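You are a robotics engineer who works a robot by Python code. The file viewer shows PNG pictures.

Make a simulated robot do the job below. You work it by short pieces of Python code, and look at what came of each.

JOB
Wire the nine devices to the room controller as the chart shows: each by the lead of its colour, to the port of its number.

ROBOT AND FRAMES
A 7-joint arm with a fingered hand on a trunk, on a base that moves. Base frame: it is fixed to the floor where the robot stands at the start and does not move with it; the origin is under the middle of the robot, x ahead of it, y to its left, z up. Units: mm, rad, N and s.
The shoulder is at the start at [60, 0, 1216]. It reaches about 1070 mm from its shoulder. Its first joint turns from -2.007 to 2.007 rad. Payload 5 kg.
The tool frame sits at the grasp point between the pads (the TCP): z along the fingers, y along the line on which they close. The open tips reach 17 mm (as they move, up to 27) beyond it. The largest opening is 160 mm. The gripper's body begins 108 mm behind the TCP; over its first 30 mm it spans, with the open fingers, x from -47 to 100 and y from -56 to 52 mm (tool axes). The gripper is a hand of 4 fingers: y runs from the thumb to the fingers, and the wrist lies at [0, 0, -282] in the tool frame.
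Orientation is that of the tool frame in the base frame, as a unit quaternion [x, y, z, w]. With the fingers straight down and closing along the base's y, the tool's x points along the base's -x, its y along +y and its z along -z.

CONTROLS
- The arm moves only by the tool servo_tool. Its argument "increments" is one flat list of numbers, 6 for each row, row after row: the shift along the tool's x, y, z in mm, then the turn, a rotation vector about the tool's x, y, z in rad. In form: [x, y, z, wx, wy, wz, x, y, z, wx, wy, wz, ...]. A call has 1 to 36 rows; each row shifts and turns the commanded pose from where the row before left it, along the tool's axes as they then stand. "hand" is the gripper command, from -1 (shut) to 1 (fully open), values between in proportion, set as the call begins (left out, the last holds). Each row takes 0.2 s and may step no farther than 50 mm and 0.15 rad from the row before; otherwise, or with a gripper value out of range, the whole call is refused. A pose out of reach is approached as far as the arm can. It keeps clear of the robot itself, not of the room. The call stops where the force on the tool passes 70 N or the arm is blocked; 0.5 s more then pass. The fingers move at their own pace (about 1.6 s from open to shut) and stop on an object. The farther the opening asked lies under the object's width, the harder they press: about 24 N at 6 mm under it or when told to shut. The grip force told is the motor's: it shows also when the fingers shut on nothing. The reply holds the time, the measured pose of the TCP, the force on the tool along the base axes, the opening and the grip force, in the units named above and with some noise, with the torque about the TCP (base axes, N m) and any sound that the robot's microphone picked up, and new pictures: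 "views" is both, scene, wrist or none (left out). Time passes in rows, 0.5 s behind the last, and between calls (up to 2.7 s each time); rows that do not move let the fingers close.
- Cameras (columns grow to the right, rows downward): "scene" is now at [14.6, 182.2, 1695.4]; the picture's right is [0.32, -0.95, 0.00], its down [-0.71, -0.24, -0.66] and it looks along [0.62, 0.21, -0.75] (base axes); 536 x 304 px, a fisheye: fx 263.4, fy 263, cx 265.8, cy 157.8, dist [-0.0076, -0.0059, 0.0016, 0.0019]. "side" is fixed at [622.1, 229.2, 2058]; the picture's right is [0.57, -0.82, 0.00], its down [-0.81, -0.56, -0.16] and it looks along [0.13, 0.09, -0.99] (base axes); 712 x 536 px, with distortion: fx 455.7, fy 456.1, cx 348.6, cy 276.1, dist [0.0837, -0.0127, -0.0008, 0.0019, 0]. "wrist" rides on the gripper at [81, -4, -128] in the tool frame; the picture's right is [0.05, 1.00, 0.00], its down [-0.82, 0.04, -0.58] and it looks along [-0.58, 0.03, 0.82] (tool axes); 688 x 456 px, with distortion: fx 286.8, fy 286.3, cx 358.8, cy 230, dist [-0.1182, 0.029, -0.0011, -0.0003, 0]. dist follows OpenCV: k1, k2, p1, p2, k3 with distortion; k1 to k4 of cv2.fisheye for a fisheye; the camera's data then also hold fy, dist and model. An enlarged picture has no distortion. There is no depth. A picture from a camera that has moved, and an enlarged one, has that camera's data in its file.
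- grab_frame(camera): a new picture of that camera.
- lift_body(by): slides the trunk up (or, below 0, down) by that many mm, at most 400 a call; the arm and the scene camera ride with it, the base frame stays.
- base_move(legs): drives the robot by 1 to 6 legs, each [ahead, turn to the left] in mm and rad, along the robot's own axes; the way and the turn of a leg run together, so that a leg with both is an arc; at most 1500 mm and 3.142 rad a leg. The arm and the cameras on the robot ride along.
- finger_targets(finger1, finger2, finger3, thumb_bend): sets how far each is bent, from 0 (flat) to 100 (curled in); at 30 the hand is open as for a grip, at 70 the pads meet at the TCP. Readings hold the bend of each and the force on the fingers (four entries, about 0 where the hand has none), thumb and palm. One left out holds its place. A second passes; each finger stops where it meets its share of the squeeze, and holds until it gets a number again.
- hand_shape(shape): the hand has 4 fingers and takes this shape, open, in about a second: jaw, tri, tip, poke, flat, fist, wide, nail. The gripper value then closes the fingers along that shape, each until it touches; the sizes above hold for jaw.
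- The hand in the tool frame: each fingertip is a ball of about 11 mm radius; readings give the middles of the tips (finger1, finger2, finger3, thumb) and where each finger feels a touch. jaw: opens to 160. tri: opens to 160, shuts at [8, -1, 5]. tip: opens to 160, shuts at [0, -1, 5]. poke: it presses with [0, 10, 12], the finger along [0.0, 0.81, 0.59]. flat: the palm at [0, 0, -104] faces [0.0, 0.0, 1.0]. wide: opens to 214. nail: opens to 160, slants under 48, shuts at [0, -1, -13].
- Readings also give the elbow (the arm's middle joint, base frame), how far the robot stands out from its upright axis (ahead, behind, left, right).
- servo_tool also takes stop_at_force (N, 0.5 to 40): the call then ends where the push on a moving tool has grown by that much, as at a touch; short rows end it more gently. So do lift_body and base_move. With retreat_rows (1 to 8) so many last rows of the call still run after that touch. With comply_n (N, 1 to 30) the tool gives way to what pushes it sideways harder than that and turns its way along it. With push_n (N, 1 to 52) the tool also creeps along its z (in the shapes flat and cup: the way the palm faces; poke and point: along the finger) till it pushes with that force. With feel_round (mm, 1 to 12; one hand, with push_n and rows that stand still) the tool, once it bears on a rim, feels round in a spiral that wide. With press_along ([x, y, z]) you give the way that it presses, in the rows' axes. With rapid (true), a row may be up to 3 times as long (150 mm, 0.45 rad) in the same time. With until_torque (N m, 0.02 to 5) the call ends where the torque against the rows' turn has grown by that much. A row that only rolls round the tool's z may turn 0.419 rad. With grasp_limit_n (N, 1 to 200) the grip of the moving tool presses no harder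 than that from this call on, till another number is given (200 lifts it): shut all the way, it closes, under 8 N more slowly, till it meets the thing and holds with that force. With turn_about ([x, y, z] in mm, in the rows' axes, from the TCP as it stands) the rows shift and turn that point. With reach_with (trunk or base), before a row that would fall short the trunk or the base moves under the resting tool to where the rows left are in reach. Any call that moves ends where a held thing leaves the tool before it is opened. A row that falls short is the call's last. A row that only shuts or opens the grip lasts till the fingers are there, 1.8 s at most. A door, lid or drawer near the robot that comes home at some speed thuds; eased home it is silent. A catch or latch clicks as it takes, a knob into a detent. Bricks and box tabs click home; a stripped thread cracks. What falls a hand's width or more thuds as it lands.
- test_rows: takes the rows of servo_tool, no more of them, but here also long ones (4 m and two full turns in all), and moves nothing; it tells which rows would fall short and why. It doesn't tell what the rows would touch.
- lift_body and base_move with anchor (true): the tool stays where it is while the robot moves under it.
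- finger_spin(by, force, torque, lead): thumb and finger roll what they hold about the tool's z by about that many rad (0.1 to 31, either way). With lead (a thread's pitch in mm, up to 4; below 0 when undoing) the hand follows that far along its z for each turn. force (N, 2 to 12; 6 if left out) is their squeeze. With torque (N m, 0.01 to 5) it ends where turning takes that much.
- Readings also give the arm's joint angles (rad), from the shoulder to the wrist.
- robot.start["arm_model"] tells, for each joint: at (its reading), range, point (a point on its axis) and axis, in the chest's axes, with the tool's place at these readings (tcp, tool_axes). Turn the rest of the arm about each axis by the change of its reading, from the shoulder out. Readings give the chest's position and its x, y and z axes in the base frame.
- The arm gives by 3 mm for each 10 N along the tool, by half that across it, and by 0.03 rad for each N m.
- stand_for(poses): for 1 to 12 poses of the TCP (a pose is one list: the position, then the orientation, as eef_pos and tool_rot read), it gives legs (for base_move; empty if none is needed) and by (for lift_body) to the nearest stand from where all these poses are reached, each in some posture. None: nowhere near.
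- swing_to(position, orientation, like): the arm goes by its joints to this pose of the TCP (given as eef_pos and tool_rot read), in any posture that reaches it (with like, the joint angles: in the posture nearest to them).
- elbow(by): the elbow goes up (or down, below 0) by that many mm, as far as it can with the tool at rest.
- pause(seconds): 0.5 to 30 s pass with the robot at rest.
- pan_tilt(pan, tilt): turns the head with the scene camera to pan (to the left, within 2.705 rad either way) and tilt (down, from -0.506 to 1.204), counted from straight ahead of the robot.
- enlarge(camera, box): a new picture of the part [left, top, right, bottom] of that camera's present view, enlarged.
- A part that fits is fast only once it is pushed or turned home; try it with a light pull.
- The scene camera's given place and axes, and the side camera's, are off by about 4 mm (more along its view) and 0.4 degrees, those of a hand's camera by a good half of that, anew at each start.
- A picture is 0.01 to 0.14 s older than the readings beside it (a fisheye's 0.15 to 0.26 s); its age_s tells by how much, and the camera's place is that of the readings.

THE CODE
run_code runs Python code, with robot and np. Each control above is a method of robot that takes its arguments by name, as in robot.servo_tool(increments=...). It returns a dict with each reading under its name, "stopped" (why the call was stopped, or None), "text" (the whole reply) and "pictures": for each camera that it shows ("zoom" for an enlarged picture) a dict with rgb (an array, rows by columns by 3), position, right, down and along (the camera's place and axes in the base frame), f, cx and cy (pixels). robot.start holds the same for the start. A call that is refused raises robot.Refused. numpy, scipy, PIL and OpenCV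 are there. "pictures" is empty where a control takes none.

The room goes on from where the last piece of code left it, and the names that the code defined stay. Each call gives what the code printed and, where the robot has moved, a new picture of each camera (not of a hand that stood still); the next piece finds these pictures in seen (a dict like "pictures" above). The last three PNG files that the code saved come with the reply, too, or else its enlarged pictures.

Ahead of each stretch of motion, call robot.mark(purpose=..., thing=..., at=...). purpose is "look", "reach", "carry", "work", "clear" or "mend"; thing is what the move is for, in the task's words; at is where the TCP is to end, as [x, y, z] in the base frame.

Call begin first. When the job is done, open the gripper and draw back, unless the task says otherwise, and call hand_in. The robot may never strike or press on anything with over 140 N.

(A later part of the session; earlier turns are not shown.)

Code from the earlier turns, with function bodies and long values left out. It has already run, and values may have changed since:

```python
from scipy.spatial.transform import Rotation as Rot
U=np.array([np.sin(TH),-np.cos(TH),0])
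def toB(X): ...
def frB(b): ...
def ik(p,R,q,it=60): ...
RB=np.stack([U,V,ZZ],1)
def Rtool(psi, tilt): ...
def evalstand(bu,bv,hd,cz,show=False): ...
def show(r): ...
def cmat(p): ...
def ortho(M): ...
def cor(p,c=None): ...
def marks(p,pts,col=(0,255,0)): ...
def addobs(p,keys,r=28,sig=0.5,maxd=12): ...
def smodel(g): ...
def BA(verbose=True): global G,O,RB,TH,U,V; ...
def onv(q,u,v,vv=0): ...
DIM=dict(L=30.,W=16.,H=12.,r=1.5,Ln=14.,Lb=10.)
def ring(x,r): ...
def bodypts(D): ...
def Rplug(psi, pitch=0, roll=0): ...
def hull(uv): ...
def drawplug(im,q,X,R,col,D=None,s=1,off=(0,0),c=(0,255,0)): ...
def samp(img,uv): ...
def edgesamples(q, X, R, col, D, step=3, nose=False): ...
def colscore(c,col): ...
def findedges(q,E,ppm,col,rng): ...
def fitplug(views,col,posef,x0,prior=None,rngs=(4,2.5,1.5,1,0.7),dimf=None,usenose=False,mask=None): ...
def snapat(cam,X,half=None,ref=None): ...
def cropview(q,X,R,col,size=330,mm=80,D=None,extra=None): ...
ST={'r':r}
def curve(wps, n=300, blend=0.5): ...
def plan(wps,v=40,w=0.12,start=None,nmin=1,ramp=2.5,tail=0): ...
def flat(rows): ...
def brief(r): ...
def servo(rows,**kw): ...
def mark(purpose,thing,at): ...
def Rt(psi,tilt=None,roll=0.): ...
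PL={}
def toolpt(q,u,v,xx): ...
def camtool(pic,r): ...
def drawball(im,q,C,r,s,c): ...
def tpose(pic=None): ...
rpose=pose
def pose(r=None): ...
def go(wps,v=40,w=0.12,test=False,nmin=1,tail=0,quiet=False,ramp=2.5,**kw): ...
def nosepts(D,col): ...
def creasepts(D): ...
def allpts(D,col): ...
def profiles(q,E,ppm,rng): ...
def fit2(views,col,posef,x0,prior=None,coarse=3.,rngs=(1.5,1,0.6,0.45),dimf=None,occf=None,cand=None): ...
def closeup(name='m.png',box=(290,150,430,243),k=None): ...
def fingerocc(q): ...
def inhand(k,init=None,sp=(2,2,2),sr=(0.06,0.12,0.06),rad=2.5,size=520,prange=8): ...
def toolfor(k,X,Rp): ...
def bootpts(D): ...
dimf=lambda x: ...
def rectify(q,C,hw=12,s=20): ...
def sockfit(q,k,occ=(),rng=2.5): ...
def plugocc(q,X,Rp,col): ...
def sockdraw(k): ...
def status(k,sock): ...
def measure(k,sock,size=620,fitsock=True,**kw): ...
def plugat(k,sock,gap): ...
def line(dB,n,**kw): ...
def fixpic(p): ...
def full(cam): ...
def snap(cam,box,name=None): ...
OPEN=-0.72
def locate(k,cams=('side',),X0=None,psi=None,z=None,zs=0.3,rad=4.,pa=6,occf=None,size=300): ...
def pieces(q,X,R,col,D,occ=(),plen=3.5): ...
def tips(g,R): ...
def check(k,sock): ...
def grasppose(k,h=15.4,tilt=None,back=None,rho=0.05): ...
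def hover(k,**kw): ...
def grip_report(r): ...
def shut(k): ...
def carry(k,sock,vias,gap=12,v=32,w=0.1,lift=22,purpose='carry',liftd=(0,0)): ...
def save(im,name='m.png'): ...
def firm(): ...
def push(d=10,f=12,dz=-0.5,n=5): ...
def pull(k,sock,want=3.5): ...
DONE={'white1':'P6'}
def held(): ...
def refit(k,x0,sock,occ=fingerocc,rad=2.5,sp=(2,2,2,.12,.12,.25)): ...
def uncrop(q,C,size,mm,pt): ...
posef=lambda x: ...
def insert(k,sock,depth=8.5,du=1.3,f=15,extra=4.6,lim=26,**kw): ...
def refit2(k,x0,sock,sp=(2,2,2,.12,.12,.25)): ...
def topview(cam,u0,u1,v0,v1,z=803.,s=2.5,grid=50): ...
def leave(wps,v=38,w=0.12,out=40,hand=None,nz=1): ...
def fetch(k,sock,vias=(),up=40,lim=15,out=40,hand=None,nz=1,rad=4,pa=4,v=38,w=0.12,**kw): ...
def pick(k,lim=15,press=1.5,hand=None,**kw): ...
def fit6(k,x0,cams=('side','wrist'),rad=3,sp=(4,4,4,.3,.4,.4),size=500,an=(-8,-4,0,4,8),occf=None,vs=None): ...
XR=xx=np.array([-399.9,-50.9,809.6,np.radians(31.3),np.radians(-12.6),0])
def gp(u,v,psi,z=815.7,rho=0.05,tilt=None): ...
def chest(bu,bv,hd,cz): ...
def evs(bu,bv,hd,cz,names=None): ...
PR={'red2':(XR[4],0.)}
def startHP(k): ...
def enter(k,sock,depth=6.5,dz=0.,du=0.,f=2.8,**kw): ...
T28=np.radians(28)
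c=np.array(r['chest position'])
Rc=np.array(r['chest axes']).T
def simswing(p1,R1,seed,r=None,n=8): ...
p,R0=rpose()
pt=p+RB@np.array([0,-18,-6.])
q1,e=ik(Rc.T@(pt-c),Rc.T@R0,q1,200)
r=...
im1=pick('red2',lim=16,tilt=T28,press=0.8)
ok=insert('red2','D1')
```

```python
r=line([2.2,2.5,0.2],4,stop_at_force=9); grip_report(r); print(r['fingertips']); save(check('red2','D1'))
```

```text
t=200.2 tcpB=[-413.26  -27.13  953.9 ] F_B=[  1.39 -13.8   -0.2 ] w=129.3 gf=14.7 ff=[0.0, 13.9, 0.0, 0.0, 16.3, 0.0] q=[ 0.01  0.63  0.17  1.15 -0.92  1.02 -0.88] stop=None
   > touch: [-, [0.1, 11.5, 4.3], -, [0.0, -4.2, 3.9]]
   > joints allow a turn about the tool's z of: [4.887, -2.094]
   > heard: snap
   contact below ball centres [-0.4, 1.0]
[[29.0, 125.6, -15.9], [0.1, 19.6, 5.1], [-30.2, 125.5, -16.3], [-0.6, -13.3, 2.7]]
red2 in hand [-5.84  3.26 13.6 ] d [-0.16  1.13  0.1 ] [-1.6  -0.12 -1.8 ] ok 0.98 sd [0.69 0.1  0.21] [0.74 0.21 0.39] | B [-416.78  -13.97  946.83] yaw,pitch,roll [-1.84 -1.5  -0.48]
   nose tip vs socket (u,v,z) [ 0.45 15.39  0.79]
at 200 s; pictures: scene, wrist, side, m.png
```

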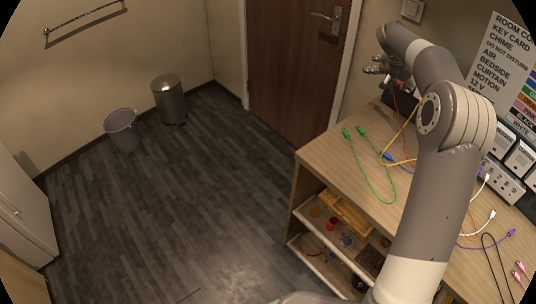

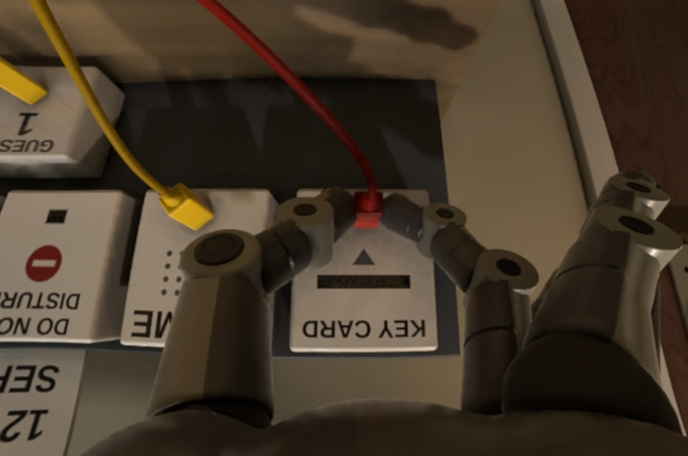

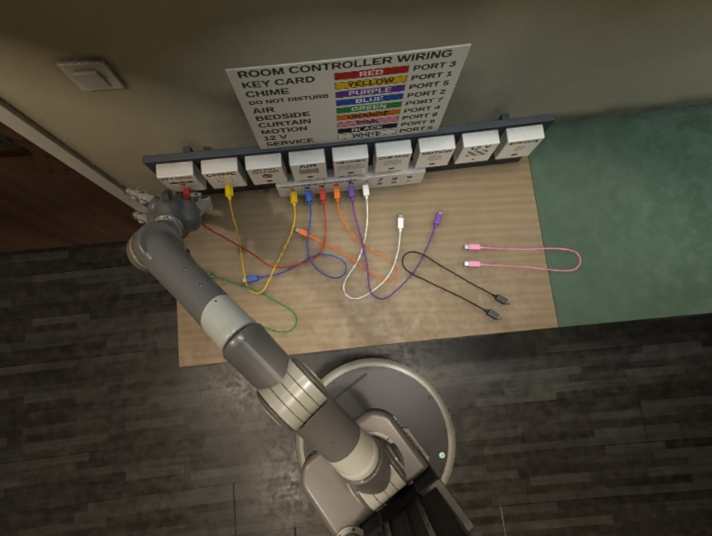

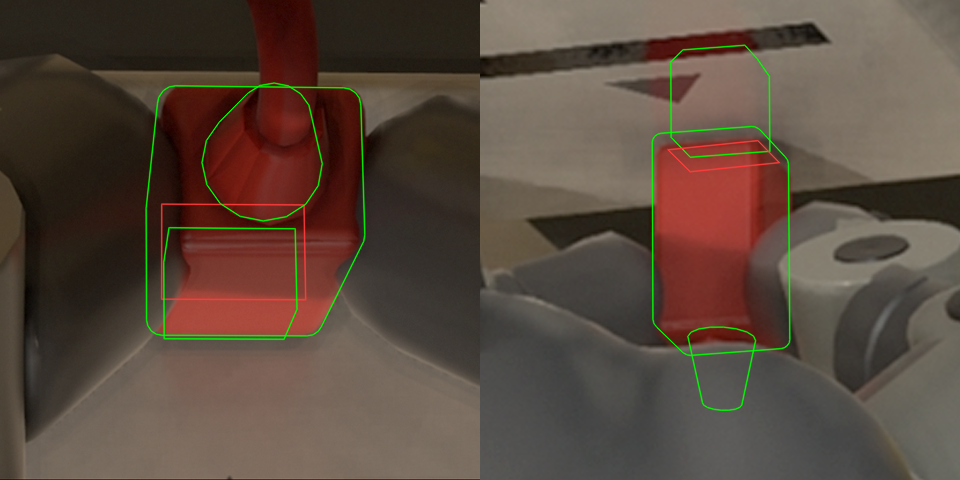

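```python
print(pull('red2','D1',want=6)); DONE['red2']='D1'
save(topview('side',-500,50,-420,0),'b.png'); save(topview('scene',-500,50,-420,0),'a.png')
```

```text
t=201.3 tcpB=[-411.69  -29.28  952.5 ] F_B=[-2.89  2.77 -1.  ] w=129.6 gf=12.6 ff=[0.0, 13.2, 0.0, 0.0, 11.4, 0.0] q=[ 0.    0.61  0.17  1.18 -0.92  1.01 -0.86] stop=None
   > mean force: [0.63, 3.38, -0.53]
   > touch: [-, [0.4, 12.2, 5.0], -, [0.9, -4.2, 4.4]]
   > joints allow a turn about the tool's z of: [4.887, -2.094]
   PULL 2.7 N, moved -2.2
True
at 201 s; pictures: scene, wrist, side, b.png, a.png
```

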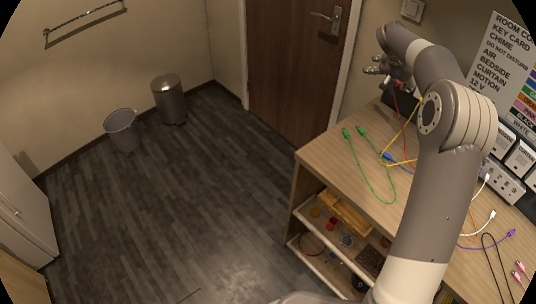

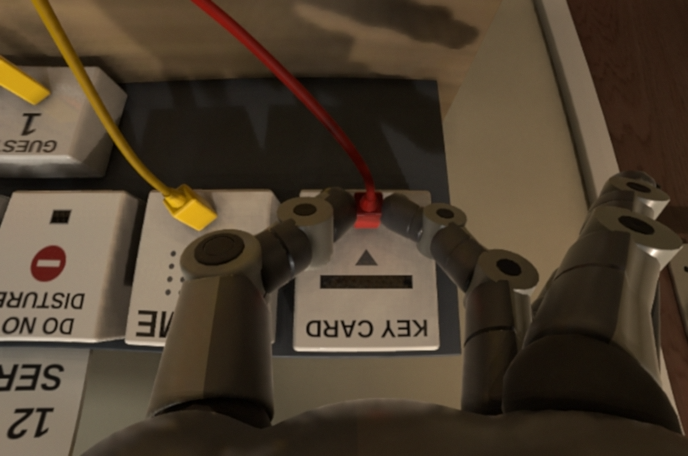

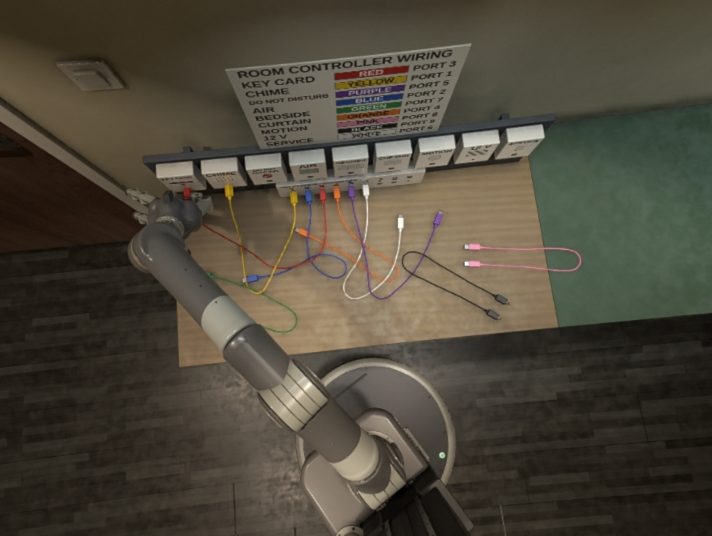

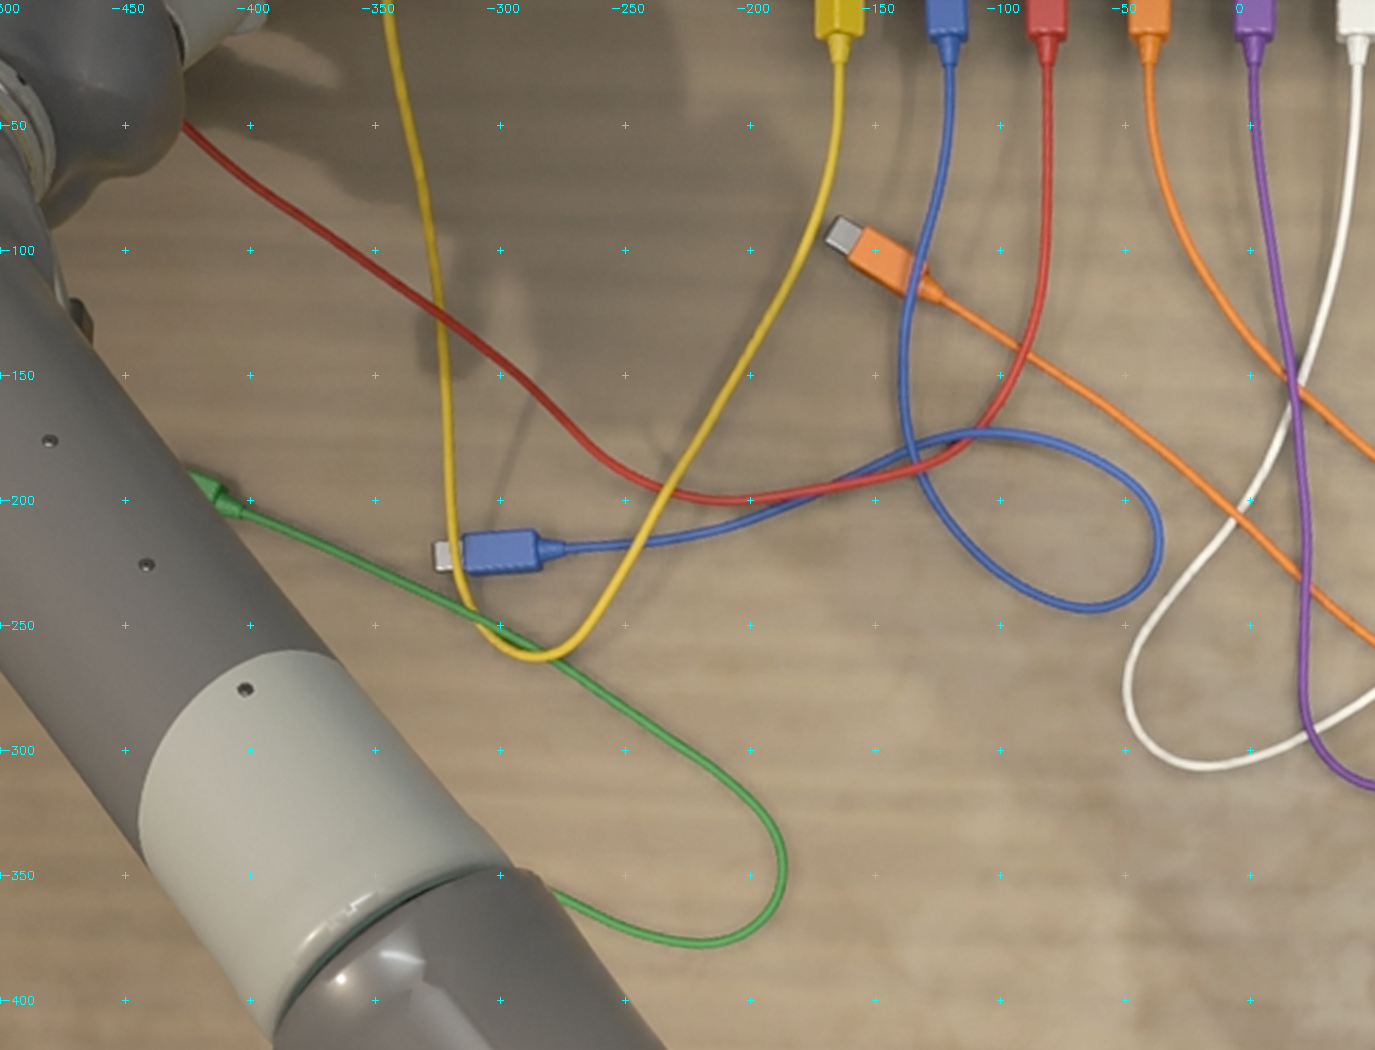

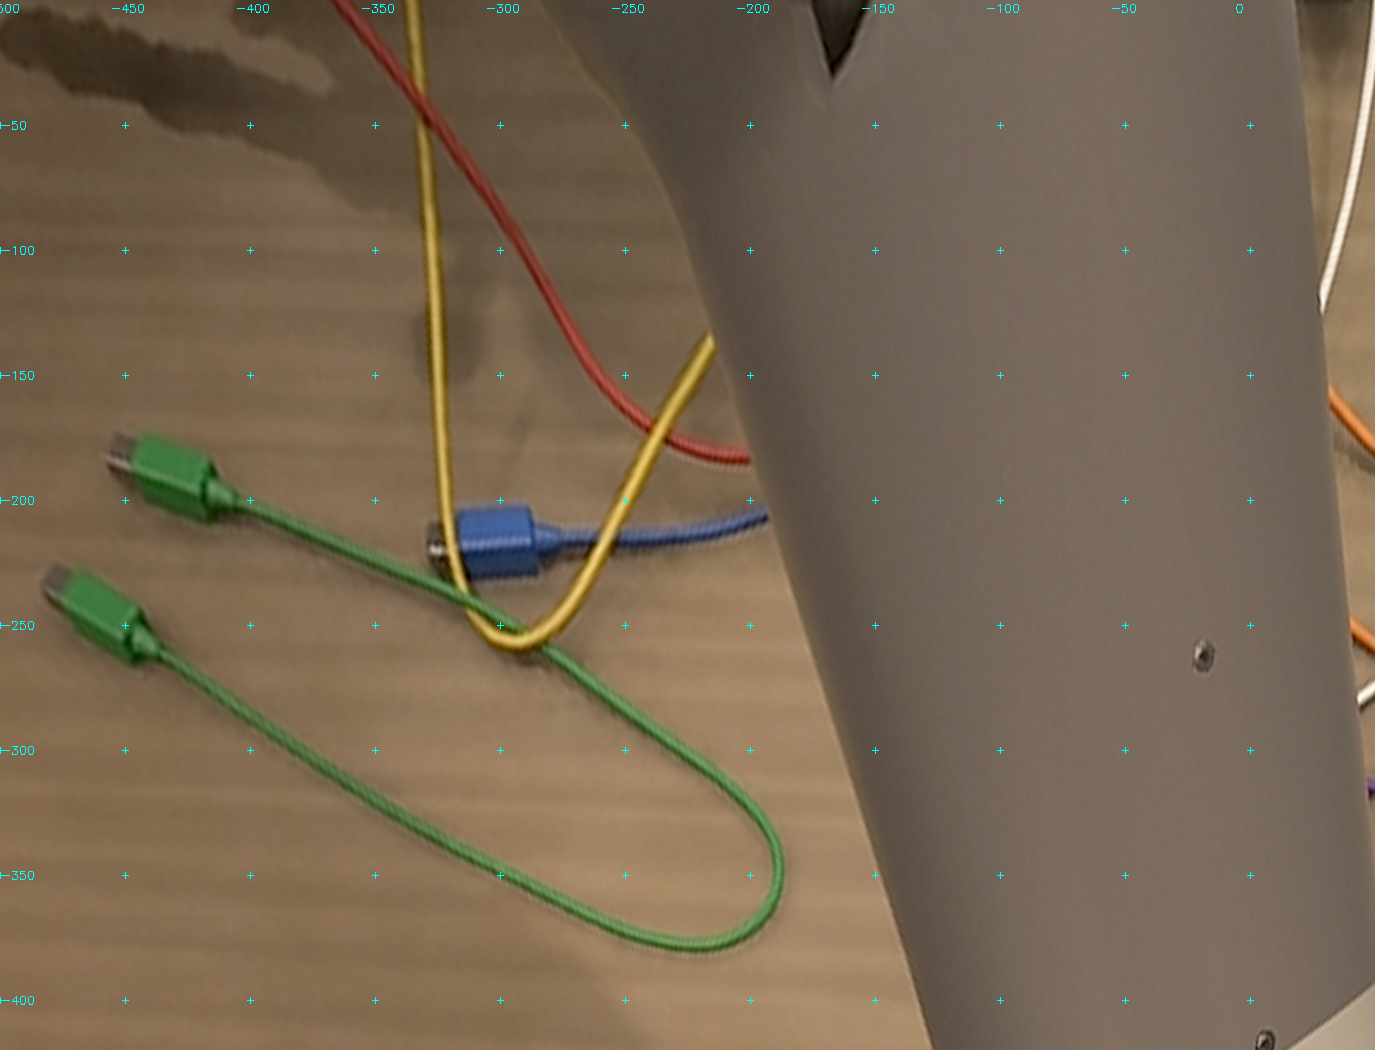

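```python
im=locate('blue1',('side',),X0=frB([-298.5,-222,807]),psi=np.radians(92),rad=3,pa=4,size=500)
xx,im2=fit6('blue1',np.r_[toB(PL['blue1'][0]),PL['blue1'][1],0,0],cams=('side','scene'),rad=2,sp=(2,2,1,.1,.1,.1))
save(np.hstack([im,im2]))
h,R=hover('blue1'); print(tips(*grasppose('blue1')))
p,R0=rpose(); a=p-R0[:,2]*40+[0,0,5]
via=[(frB([-350,-140,985]),Rt(np.radians(40),None,-0.065))]
go([(a,R0)]+via+[(h+[0,0,40],R),(h,R),grasppose('blue1')],test='only')
```

```text
blue1 [-298.15 -221.98  806.98] 94.2 moved [ 0.35  0.02 -0.02] ok 0.91
blue1 [-299.1 -222.   807.1] [94.1 -1.3 -1.4] ok 0.83 lowest [-0.4  2.1]
{'f1': array([-237.68, -341.97,  815.51]), 'f3': array([-286.87, -347.28,  849.45]), 'cam': array([-141.7 , -205.97,  852.15])}
20 every row is in reach
fingertips at the last pose, as now bent (base frame): [[578.0, 444.0, 816.0], [623.0, 546.0, 816.0], [542.0, 477.0, 850.0], [647.0, 571.0, 817.0]]
at 201 s; pictures: scene, wrist, side, m.png
```

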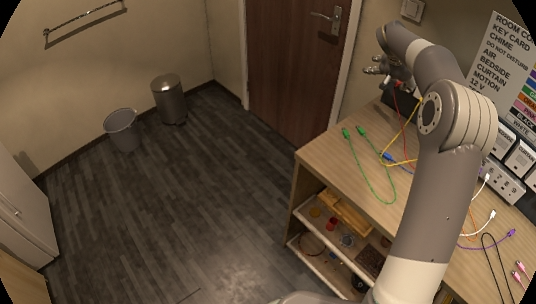

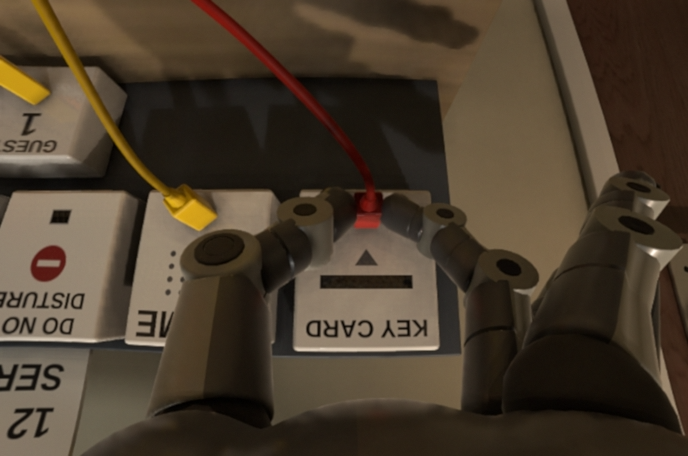

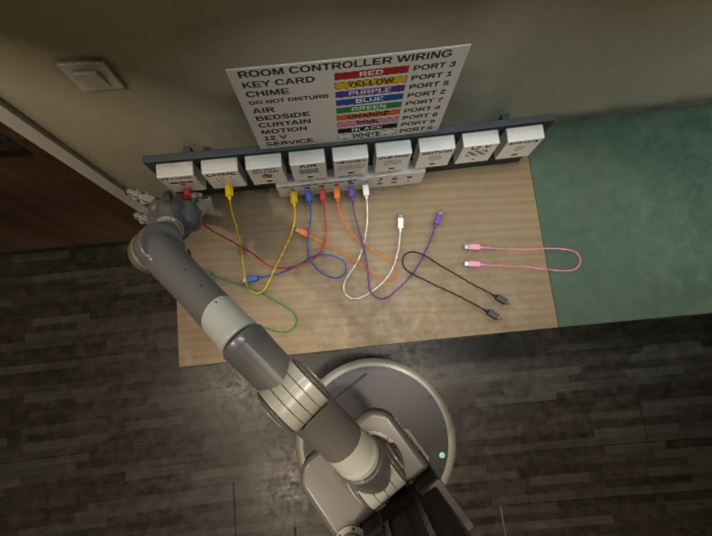

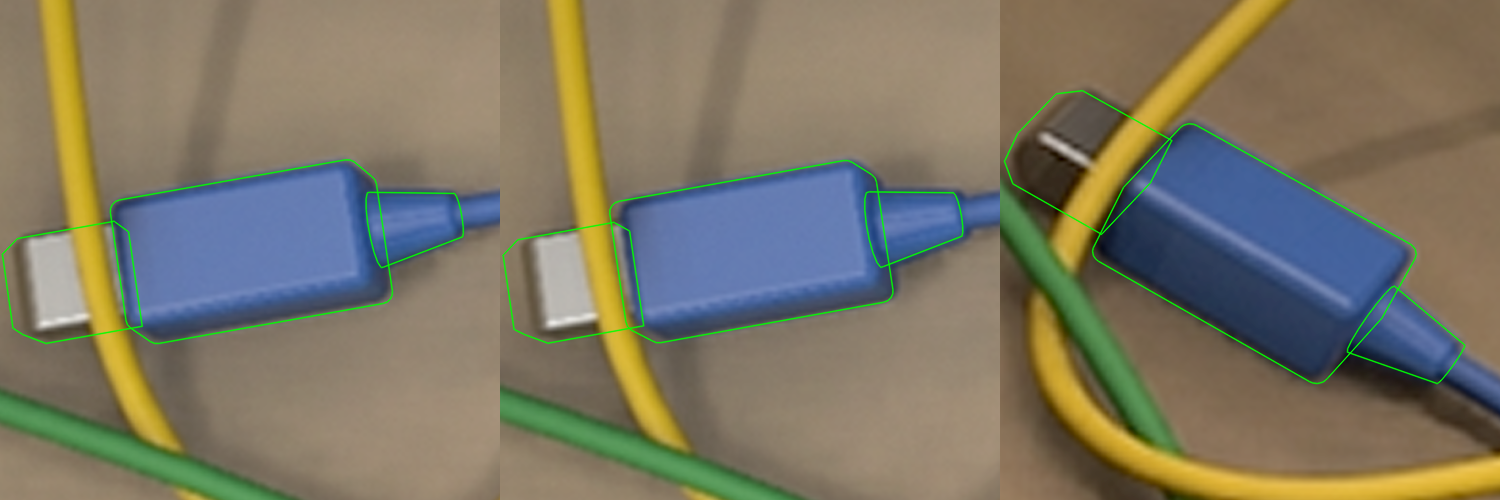

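```python
PL['blue1']=(frB([-298.4,-222,807]),np.radians(94.2))
ok=fetch('blue1','D4',vias=via,hand=-0.68); print(ok)
```

```text
{'f1': array([-237.92, -341.99,  815.51]), 'f3': array([-287.11, -347.3 ,  849.45]), 'cam': array([-141.95, -205.99,  852.15])}
t=206.5 tcpB=[-272.62 -222.33  842.7 ] F_B=[0.8  0.76 0.1 ] w=25.7 gf=0.1 ff=[0.0, 0.0, 0.1, 0.1, 0.0, 0.1] q=[ 1.3   0.91  1.41  1.77 -0.7   1.11 -2.92] stop=None
   > joints allow a turn about the tool's z of: [6.283, -0.175]
   err [-0.36 -1.89 -1.1 ]
blue1 [-299.83 -222.48  806.84] 94.5 moved [-1.43 -0.48 -0.16] ok 0.81
True
at 207 s; pictures: scene, wrist, side, m.png
```

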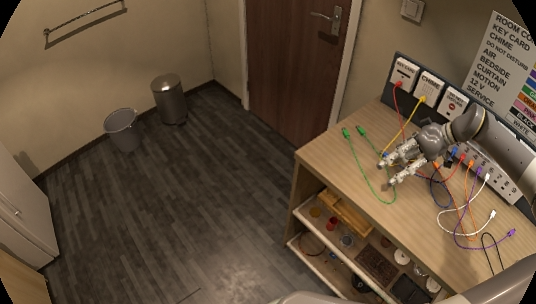

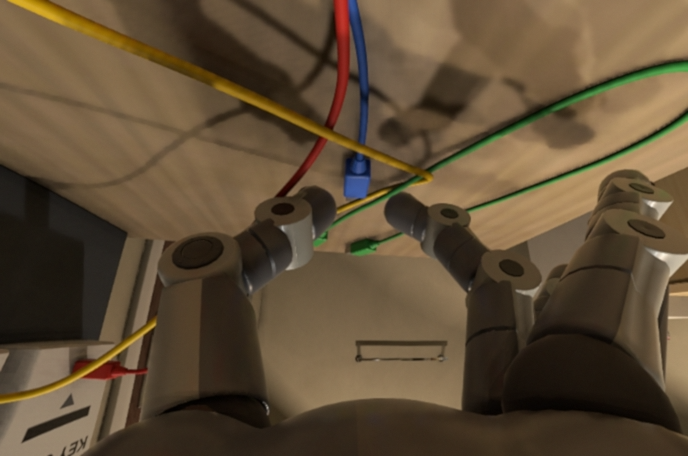

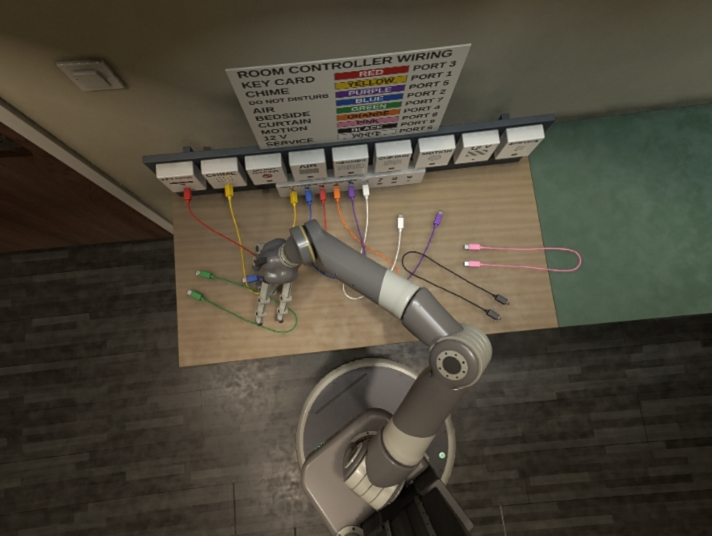

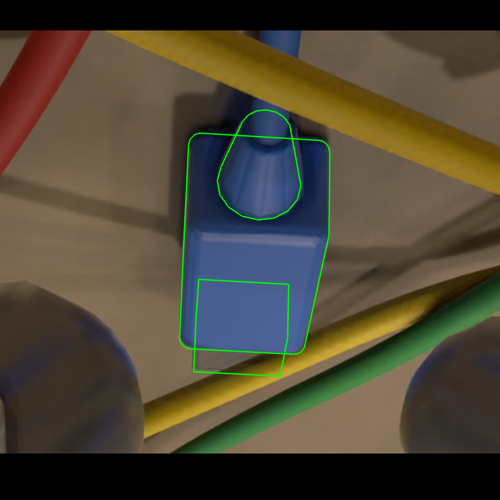

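```python
PL['blue1']=(frB([-299.2,-222.4,807]),np.radians(94.4))
im1=pick('blue1',lim=16,hand=OPEN,rho=0.062); print(held()); save(im1)
```

```text
t=208.2 tcpB=[-286.98 -221.78  819.5 ] F_B=[ 0.17 -0.41  1.3 ] w=22.5 gf=0.1 ff=[0.0, 0.0, 0.1, 0.0, 1.1, 0.0] q=[ 1.27  0.97  1.41  1.79 -0.79  1.07 -2.83] stop=None
   > touch: [-, -, -, [8.4, -25.8, 19.1]]
   > joints allow a turn about the tool's z of: [6.283, -0.349]
   err [-1.53  0.46  1.23] [-4.84 -1.69 -4.66] rows 8 eef-cam [-0.03  0.03  0.12]
t=209.4 tcpB=[-285.4  -223.02  820.1 ] F_B=[-0.72  0.09  2.5 ] w=132.2 gf=6.9 ff=[0.0, 6.2, 0.0, 0.1, 7.8, 0.0] q=[ 1.27  0.98  1.41  1.79 -0.79  1.07 -2.85] stop=None
   > mean force: [-0.36, 0.53, 1.88]
   > touch: [-, [1.3, 7.9, 5.9], -, [2.9, -11.1, 8.1]]
[[30.3, 123.9, -14.3], [-0.3, 15.6, 4.5], [-29.6, 124.2, -14.9], [-0.3, -19.2, 3.0]] [2.0, 68.0, 2.0, 66.0]
   contact below ball centres [2.0, 6.1]
blue1 in hand [-4.95 -1.14 17.83] d [0.75 0.4  1.04] [ 0.27 -0.49  1.61] ok 0.72 sd [0.69 0.1  0.29] [0.51 0.19 0.27] | B [-299.88 -223.19  808.04] yaw,pitch,roll [96.01  0.49  0.26]
True
at 209 s; pictures: scene, wrist, side, m.png
```

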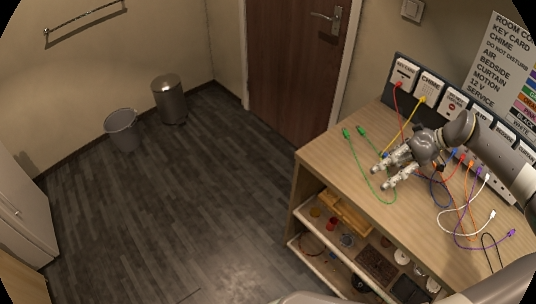

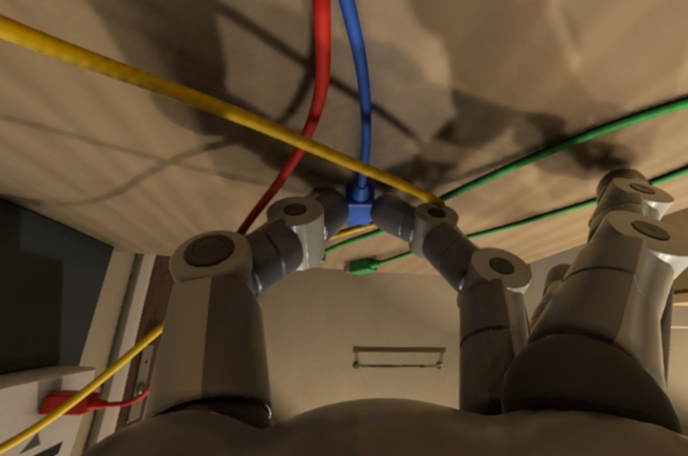

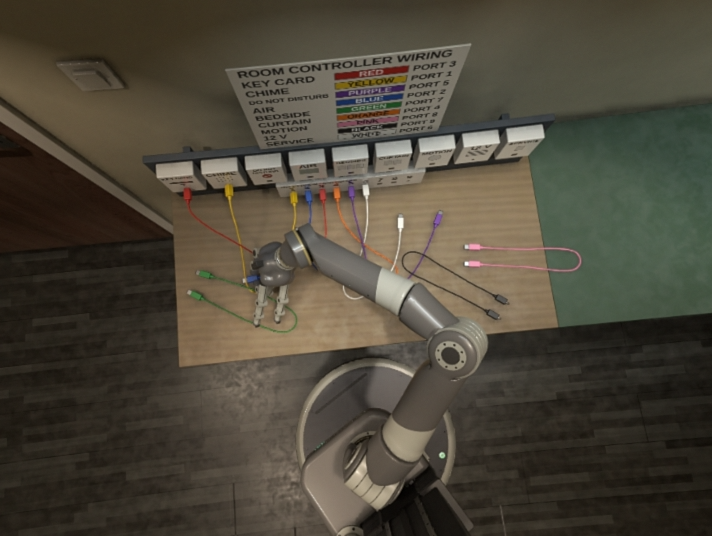

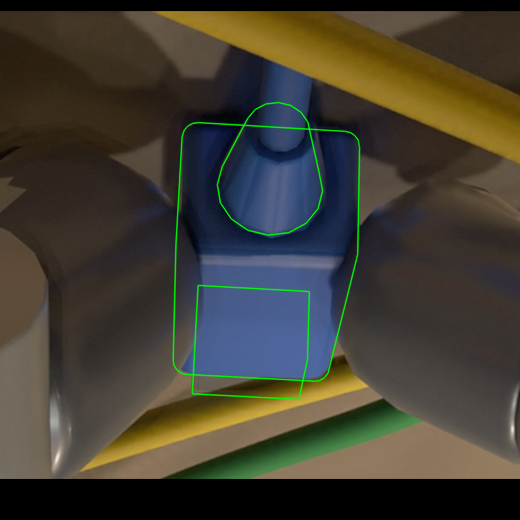

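```python
im=carry('blue1','D4',vias=[(-274,-220,838,92),(-255,-208,875,72),(-200,-165,918,42),(-130,-105,941,12),(-106,-68,945,2)],v=24,w=0.09,lift=7,liftd=(15,0))
save(im); print(held())
save(topview('side',-500,200,-420,0,s=2),'b.png')
```

```text
t=214.5 tcpB=[-104.29  -55.29  955.6 ] F_B=[-0.92 -1.06 -0.8 ] w=132.1 gf=4.8 ff=[0.0, 5.2, 0.1, 0.0, 4.9, 0.0] q=[ 1.1   0.38  0.92  1.64 -0.89  0.88 -1.21] stop=None
   > touch: [-, [0.7, 8.2, 6.8], -, [0.6, -8.3, 5.7]]
   > joints allow a turn about the tool's z of: [4.538, -1.92]
   err [ 0.68  0.05 -0.97] [ 1.67 -2.   -5.63] rows 24 eef-cam [0.11 0.1  0.11]
[[30.3, 123.9, -14.3], [-0.3, 15.6, 4.5], [-29.6, 124.2, -14.9], [-0.5, -18.5, 3.3]]
   contact below ball centres [2.4, 2.7]
blue1 in hand [-5.59 -1.31 18.7 ] d [ 1.03 -0.16 -0.36] [-0.49 -4.52 -1.69] ok 0.93 sd [0.51 0.06 0.24] [0.47 0.2  0.25] | B [-103.02  -40.28  943.07] yaw,pitch,roll [-1.99  4.63 -0.54]
   socket offset [-0.4  0.1] 0.76 0.68
   nose tip vs socket (u,v,z) [  2.4  -11.01  -0.12]
True
at 216 s; pictures: scene, wrist, side, m.png, b.png
```

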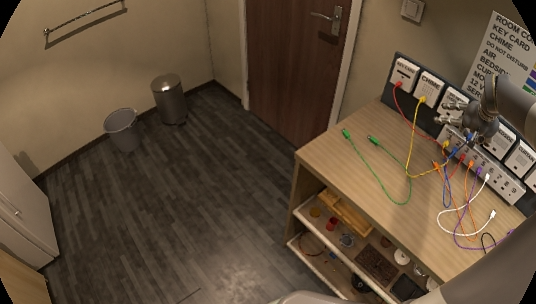

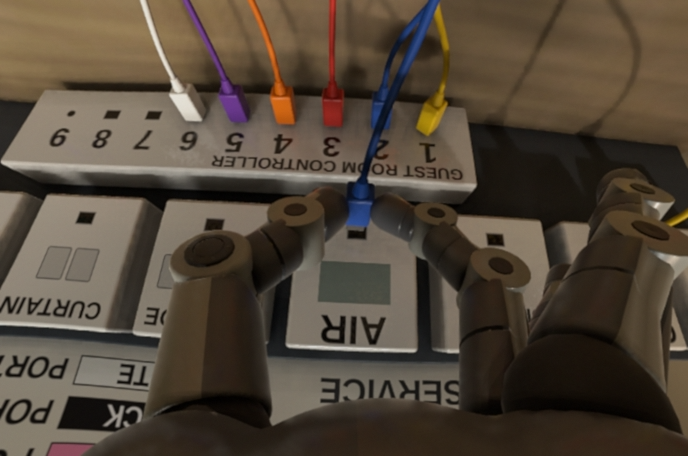

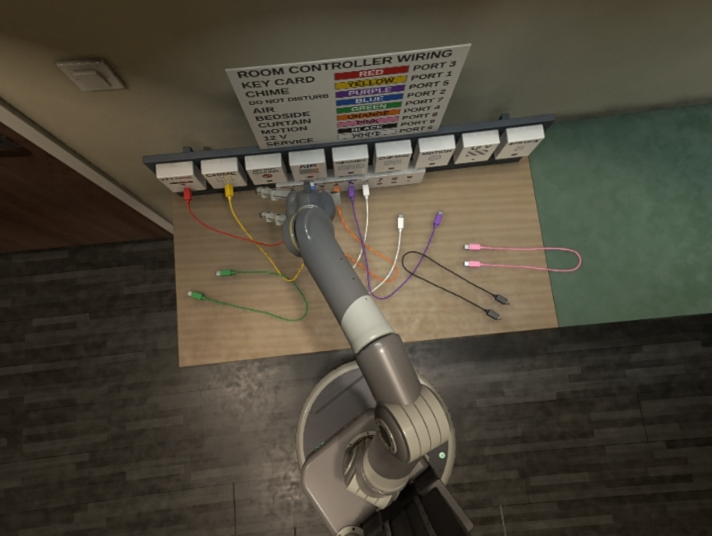

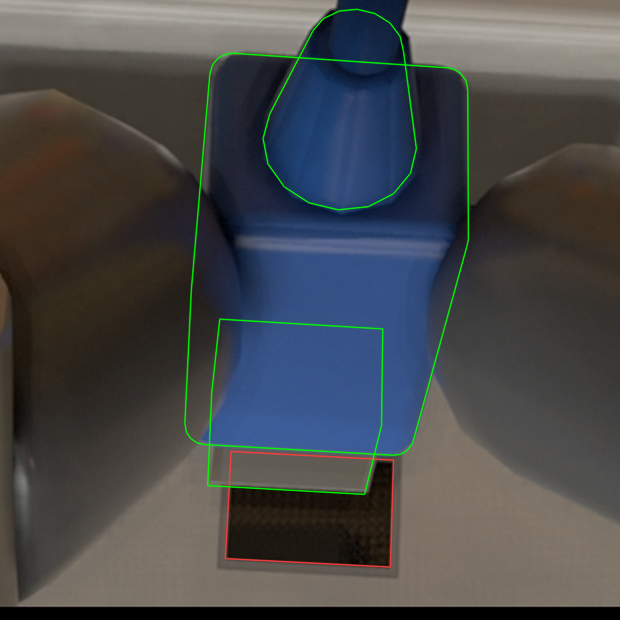

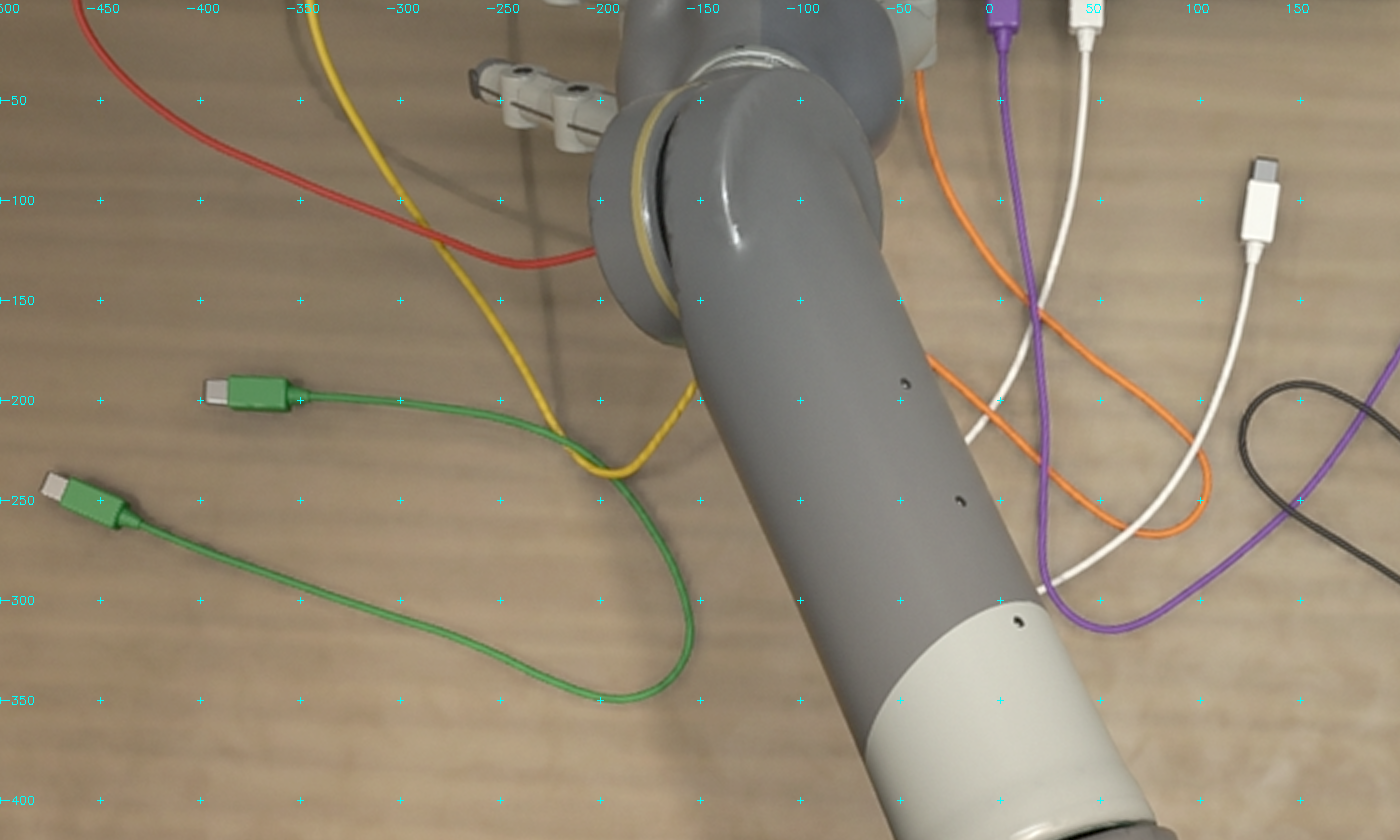

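```python
ok=insert('blue1','D4',du=2.0,depth=9); print(ok)
if ok: print(pull('blue1','D4',want=6)); DONE['blue1']='D4'
```

```text
t=220.7 tcpB=[-104.9   -36.48  960.  ] F_B=[ 0.36 -0.05  0.1 ] w=127.1 gf=0.0 ff=[0.0, 0.1, 0.0, 0.0, 0.0, 0.1] q=[ 1.04  0.48  0.9   1.48 -0.9   1.05 -1.37] stop=None
   > joints allow a turn about the tool's z of: [4.712, -1.745]
   err [ 0.04 -2.2   0.88] [-2.87 -2.51 -5.51] rows 10 eef-cam [0.17 0.2  0.03]
blue1 in hand [-4.87 -3.   19.77] d [-0.04 -1.69 -1.29] [0.04 1.85 4.27] ok 0.27 sd [0.91 0.55 0.65] [2.69 0.89 2.31] | B [-102.57  -22.68  945.09] yaw,pitch,roll [ 3.95 -2.03 -0.03]
   nose tip vs socket (u,v,z) [-0.15  6.62 -1.46]
   no touch
   nose tip vs socket (u,v,z) [-0.15  6.62 -1.46]
NOT ENTERED
False
at 221 s; pictures: scene, wrist, side, m.png
```

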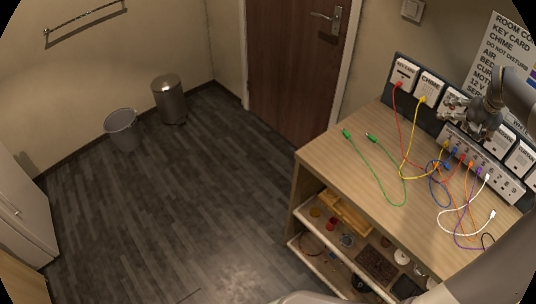

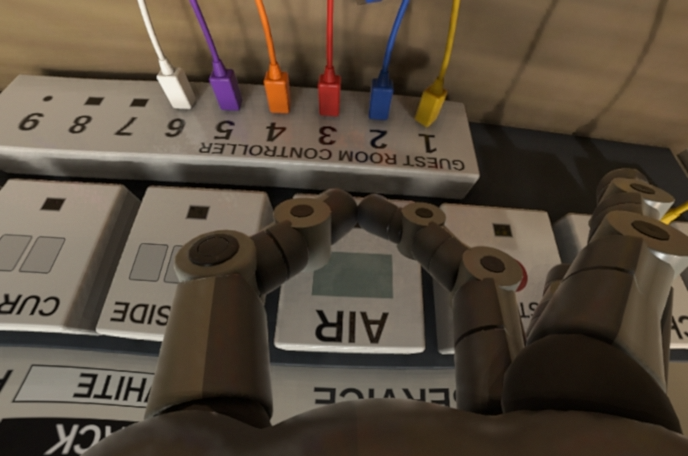

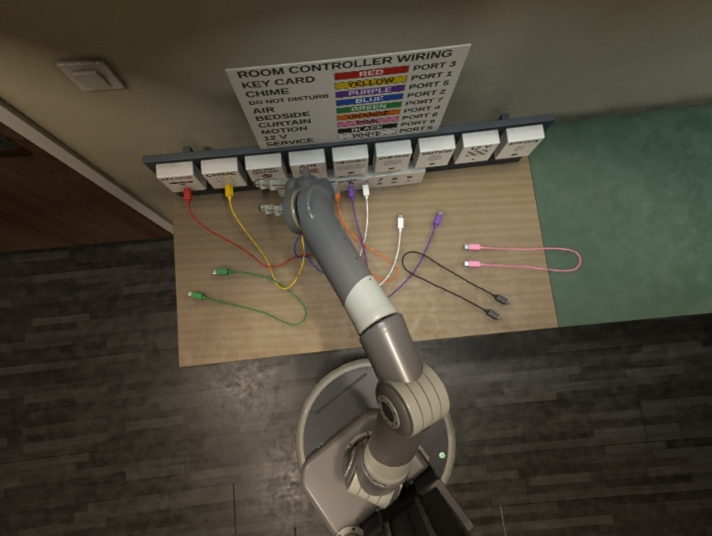

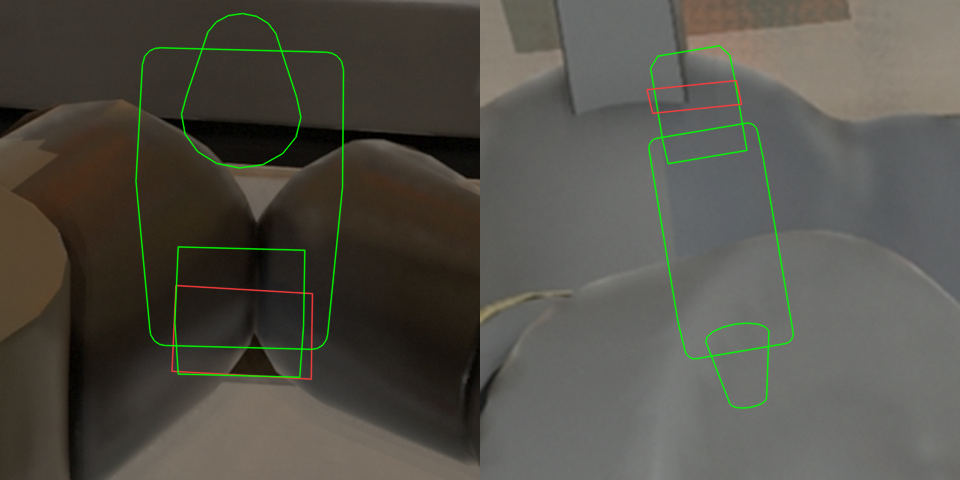

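```python
a=cor(snapat('scene',frB([-115,-140,810]),45)); save(np.clip(255*(a['rgb']/255.)**0.7,0,255).astype(np.uint8),'a.png'); print(a['rgb'].shape)
save(topview('scene',-300,100,-330,0,s=3),'b.png')
save(topview('side',-300,100,-330,0,s=3),'c.png')
```

```text
(536, 536, 3)
at 221 s; pictures: a.png, b.png, c.png
```

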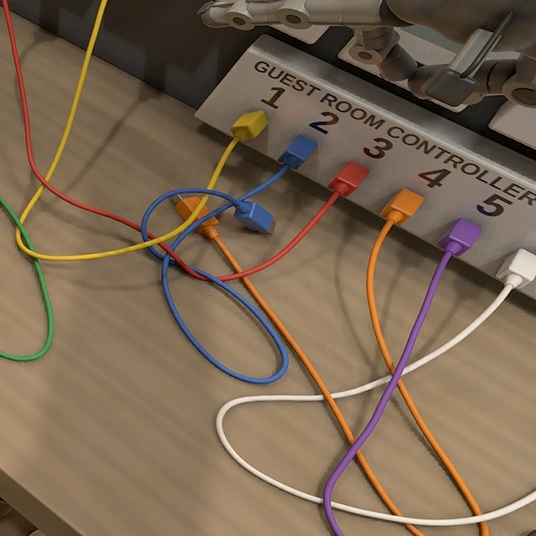

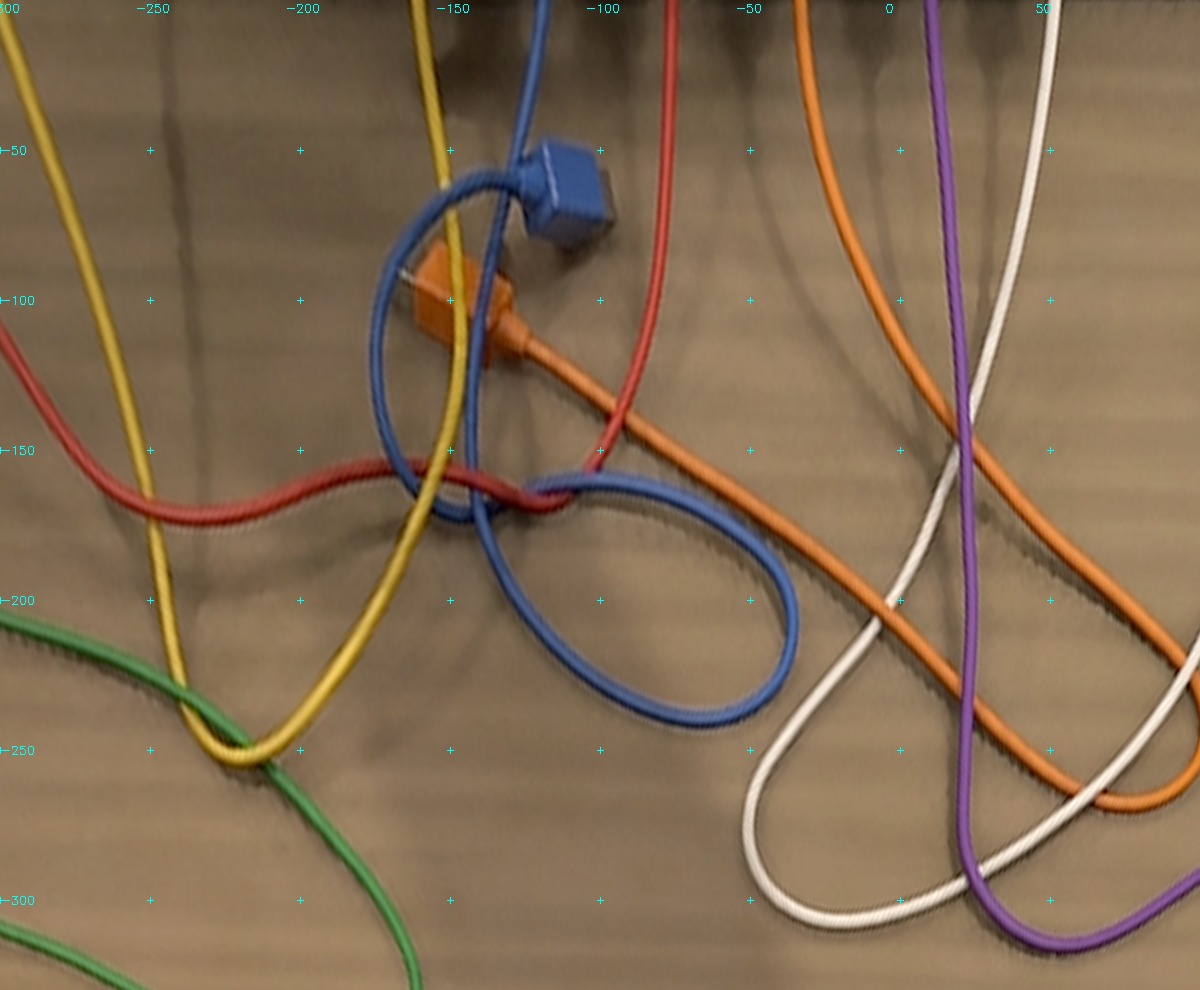

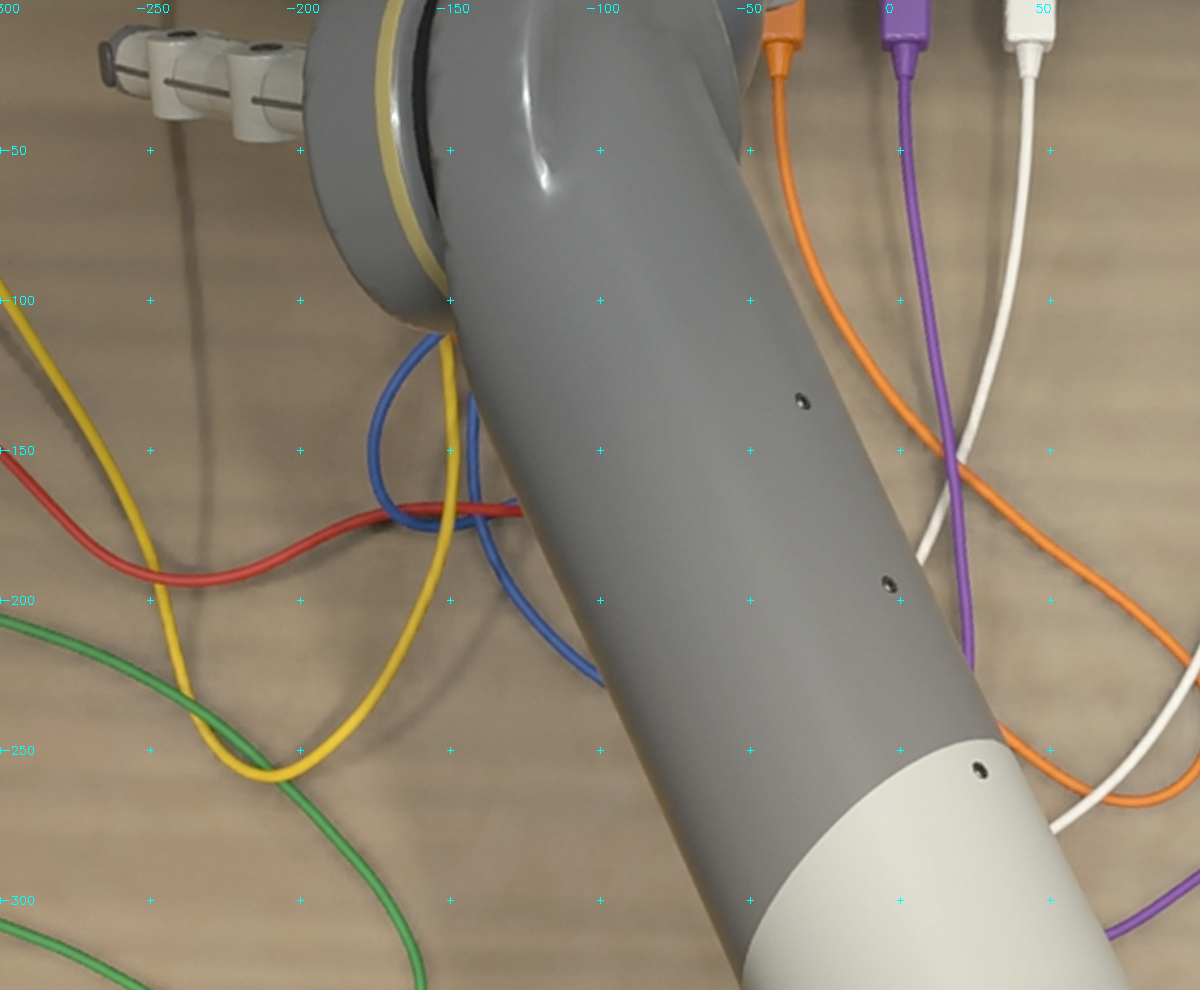

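```python
q=cor(snapat('scene',frB([-112,-85,822]),16)); save(np.clip(255*(q['rgb']/255.)**0.6,0,255).astype(np.uint8),'a.png')
w_=cor(snap('wrist',[320,0,435,76])); save(np.clip(255*(w_['rgb']/255.)**0.6,0,255).astype(np.uint8),'b.png')
print(DIM)
```

```text
{'L': 30.0, 'W': 16.0, 'H': 13.35, 'r': 1.4, 'Ln': 14.0, 'Lb': 10.0, 'nw': 5.85, 'nh': 3.85, 'tp': 2.3, 'rb': 4.65}
at 221 s; pictures: a.png, b.png
```

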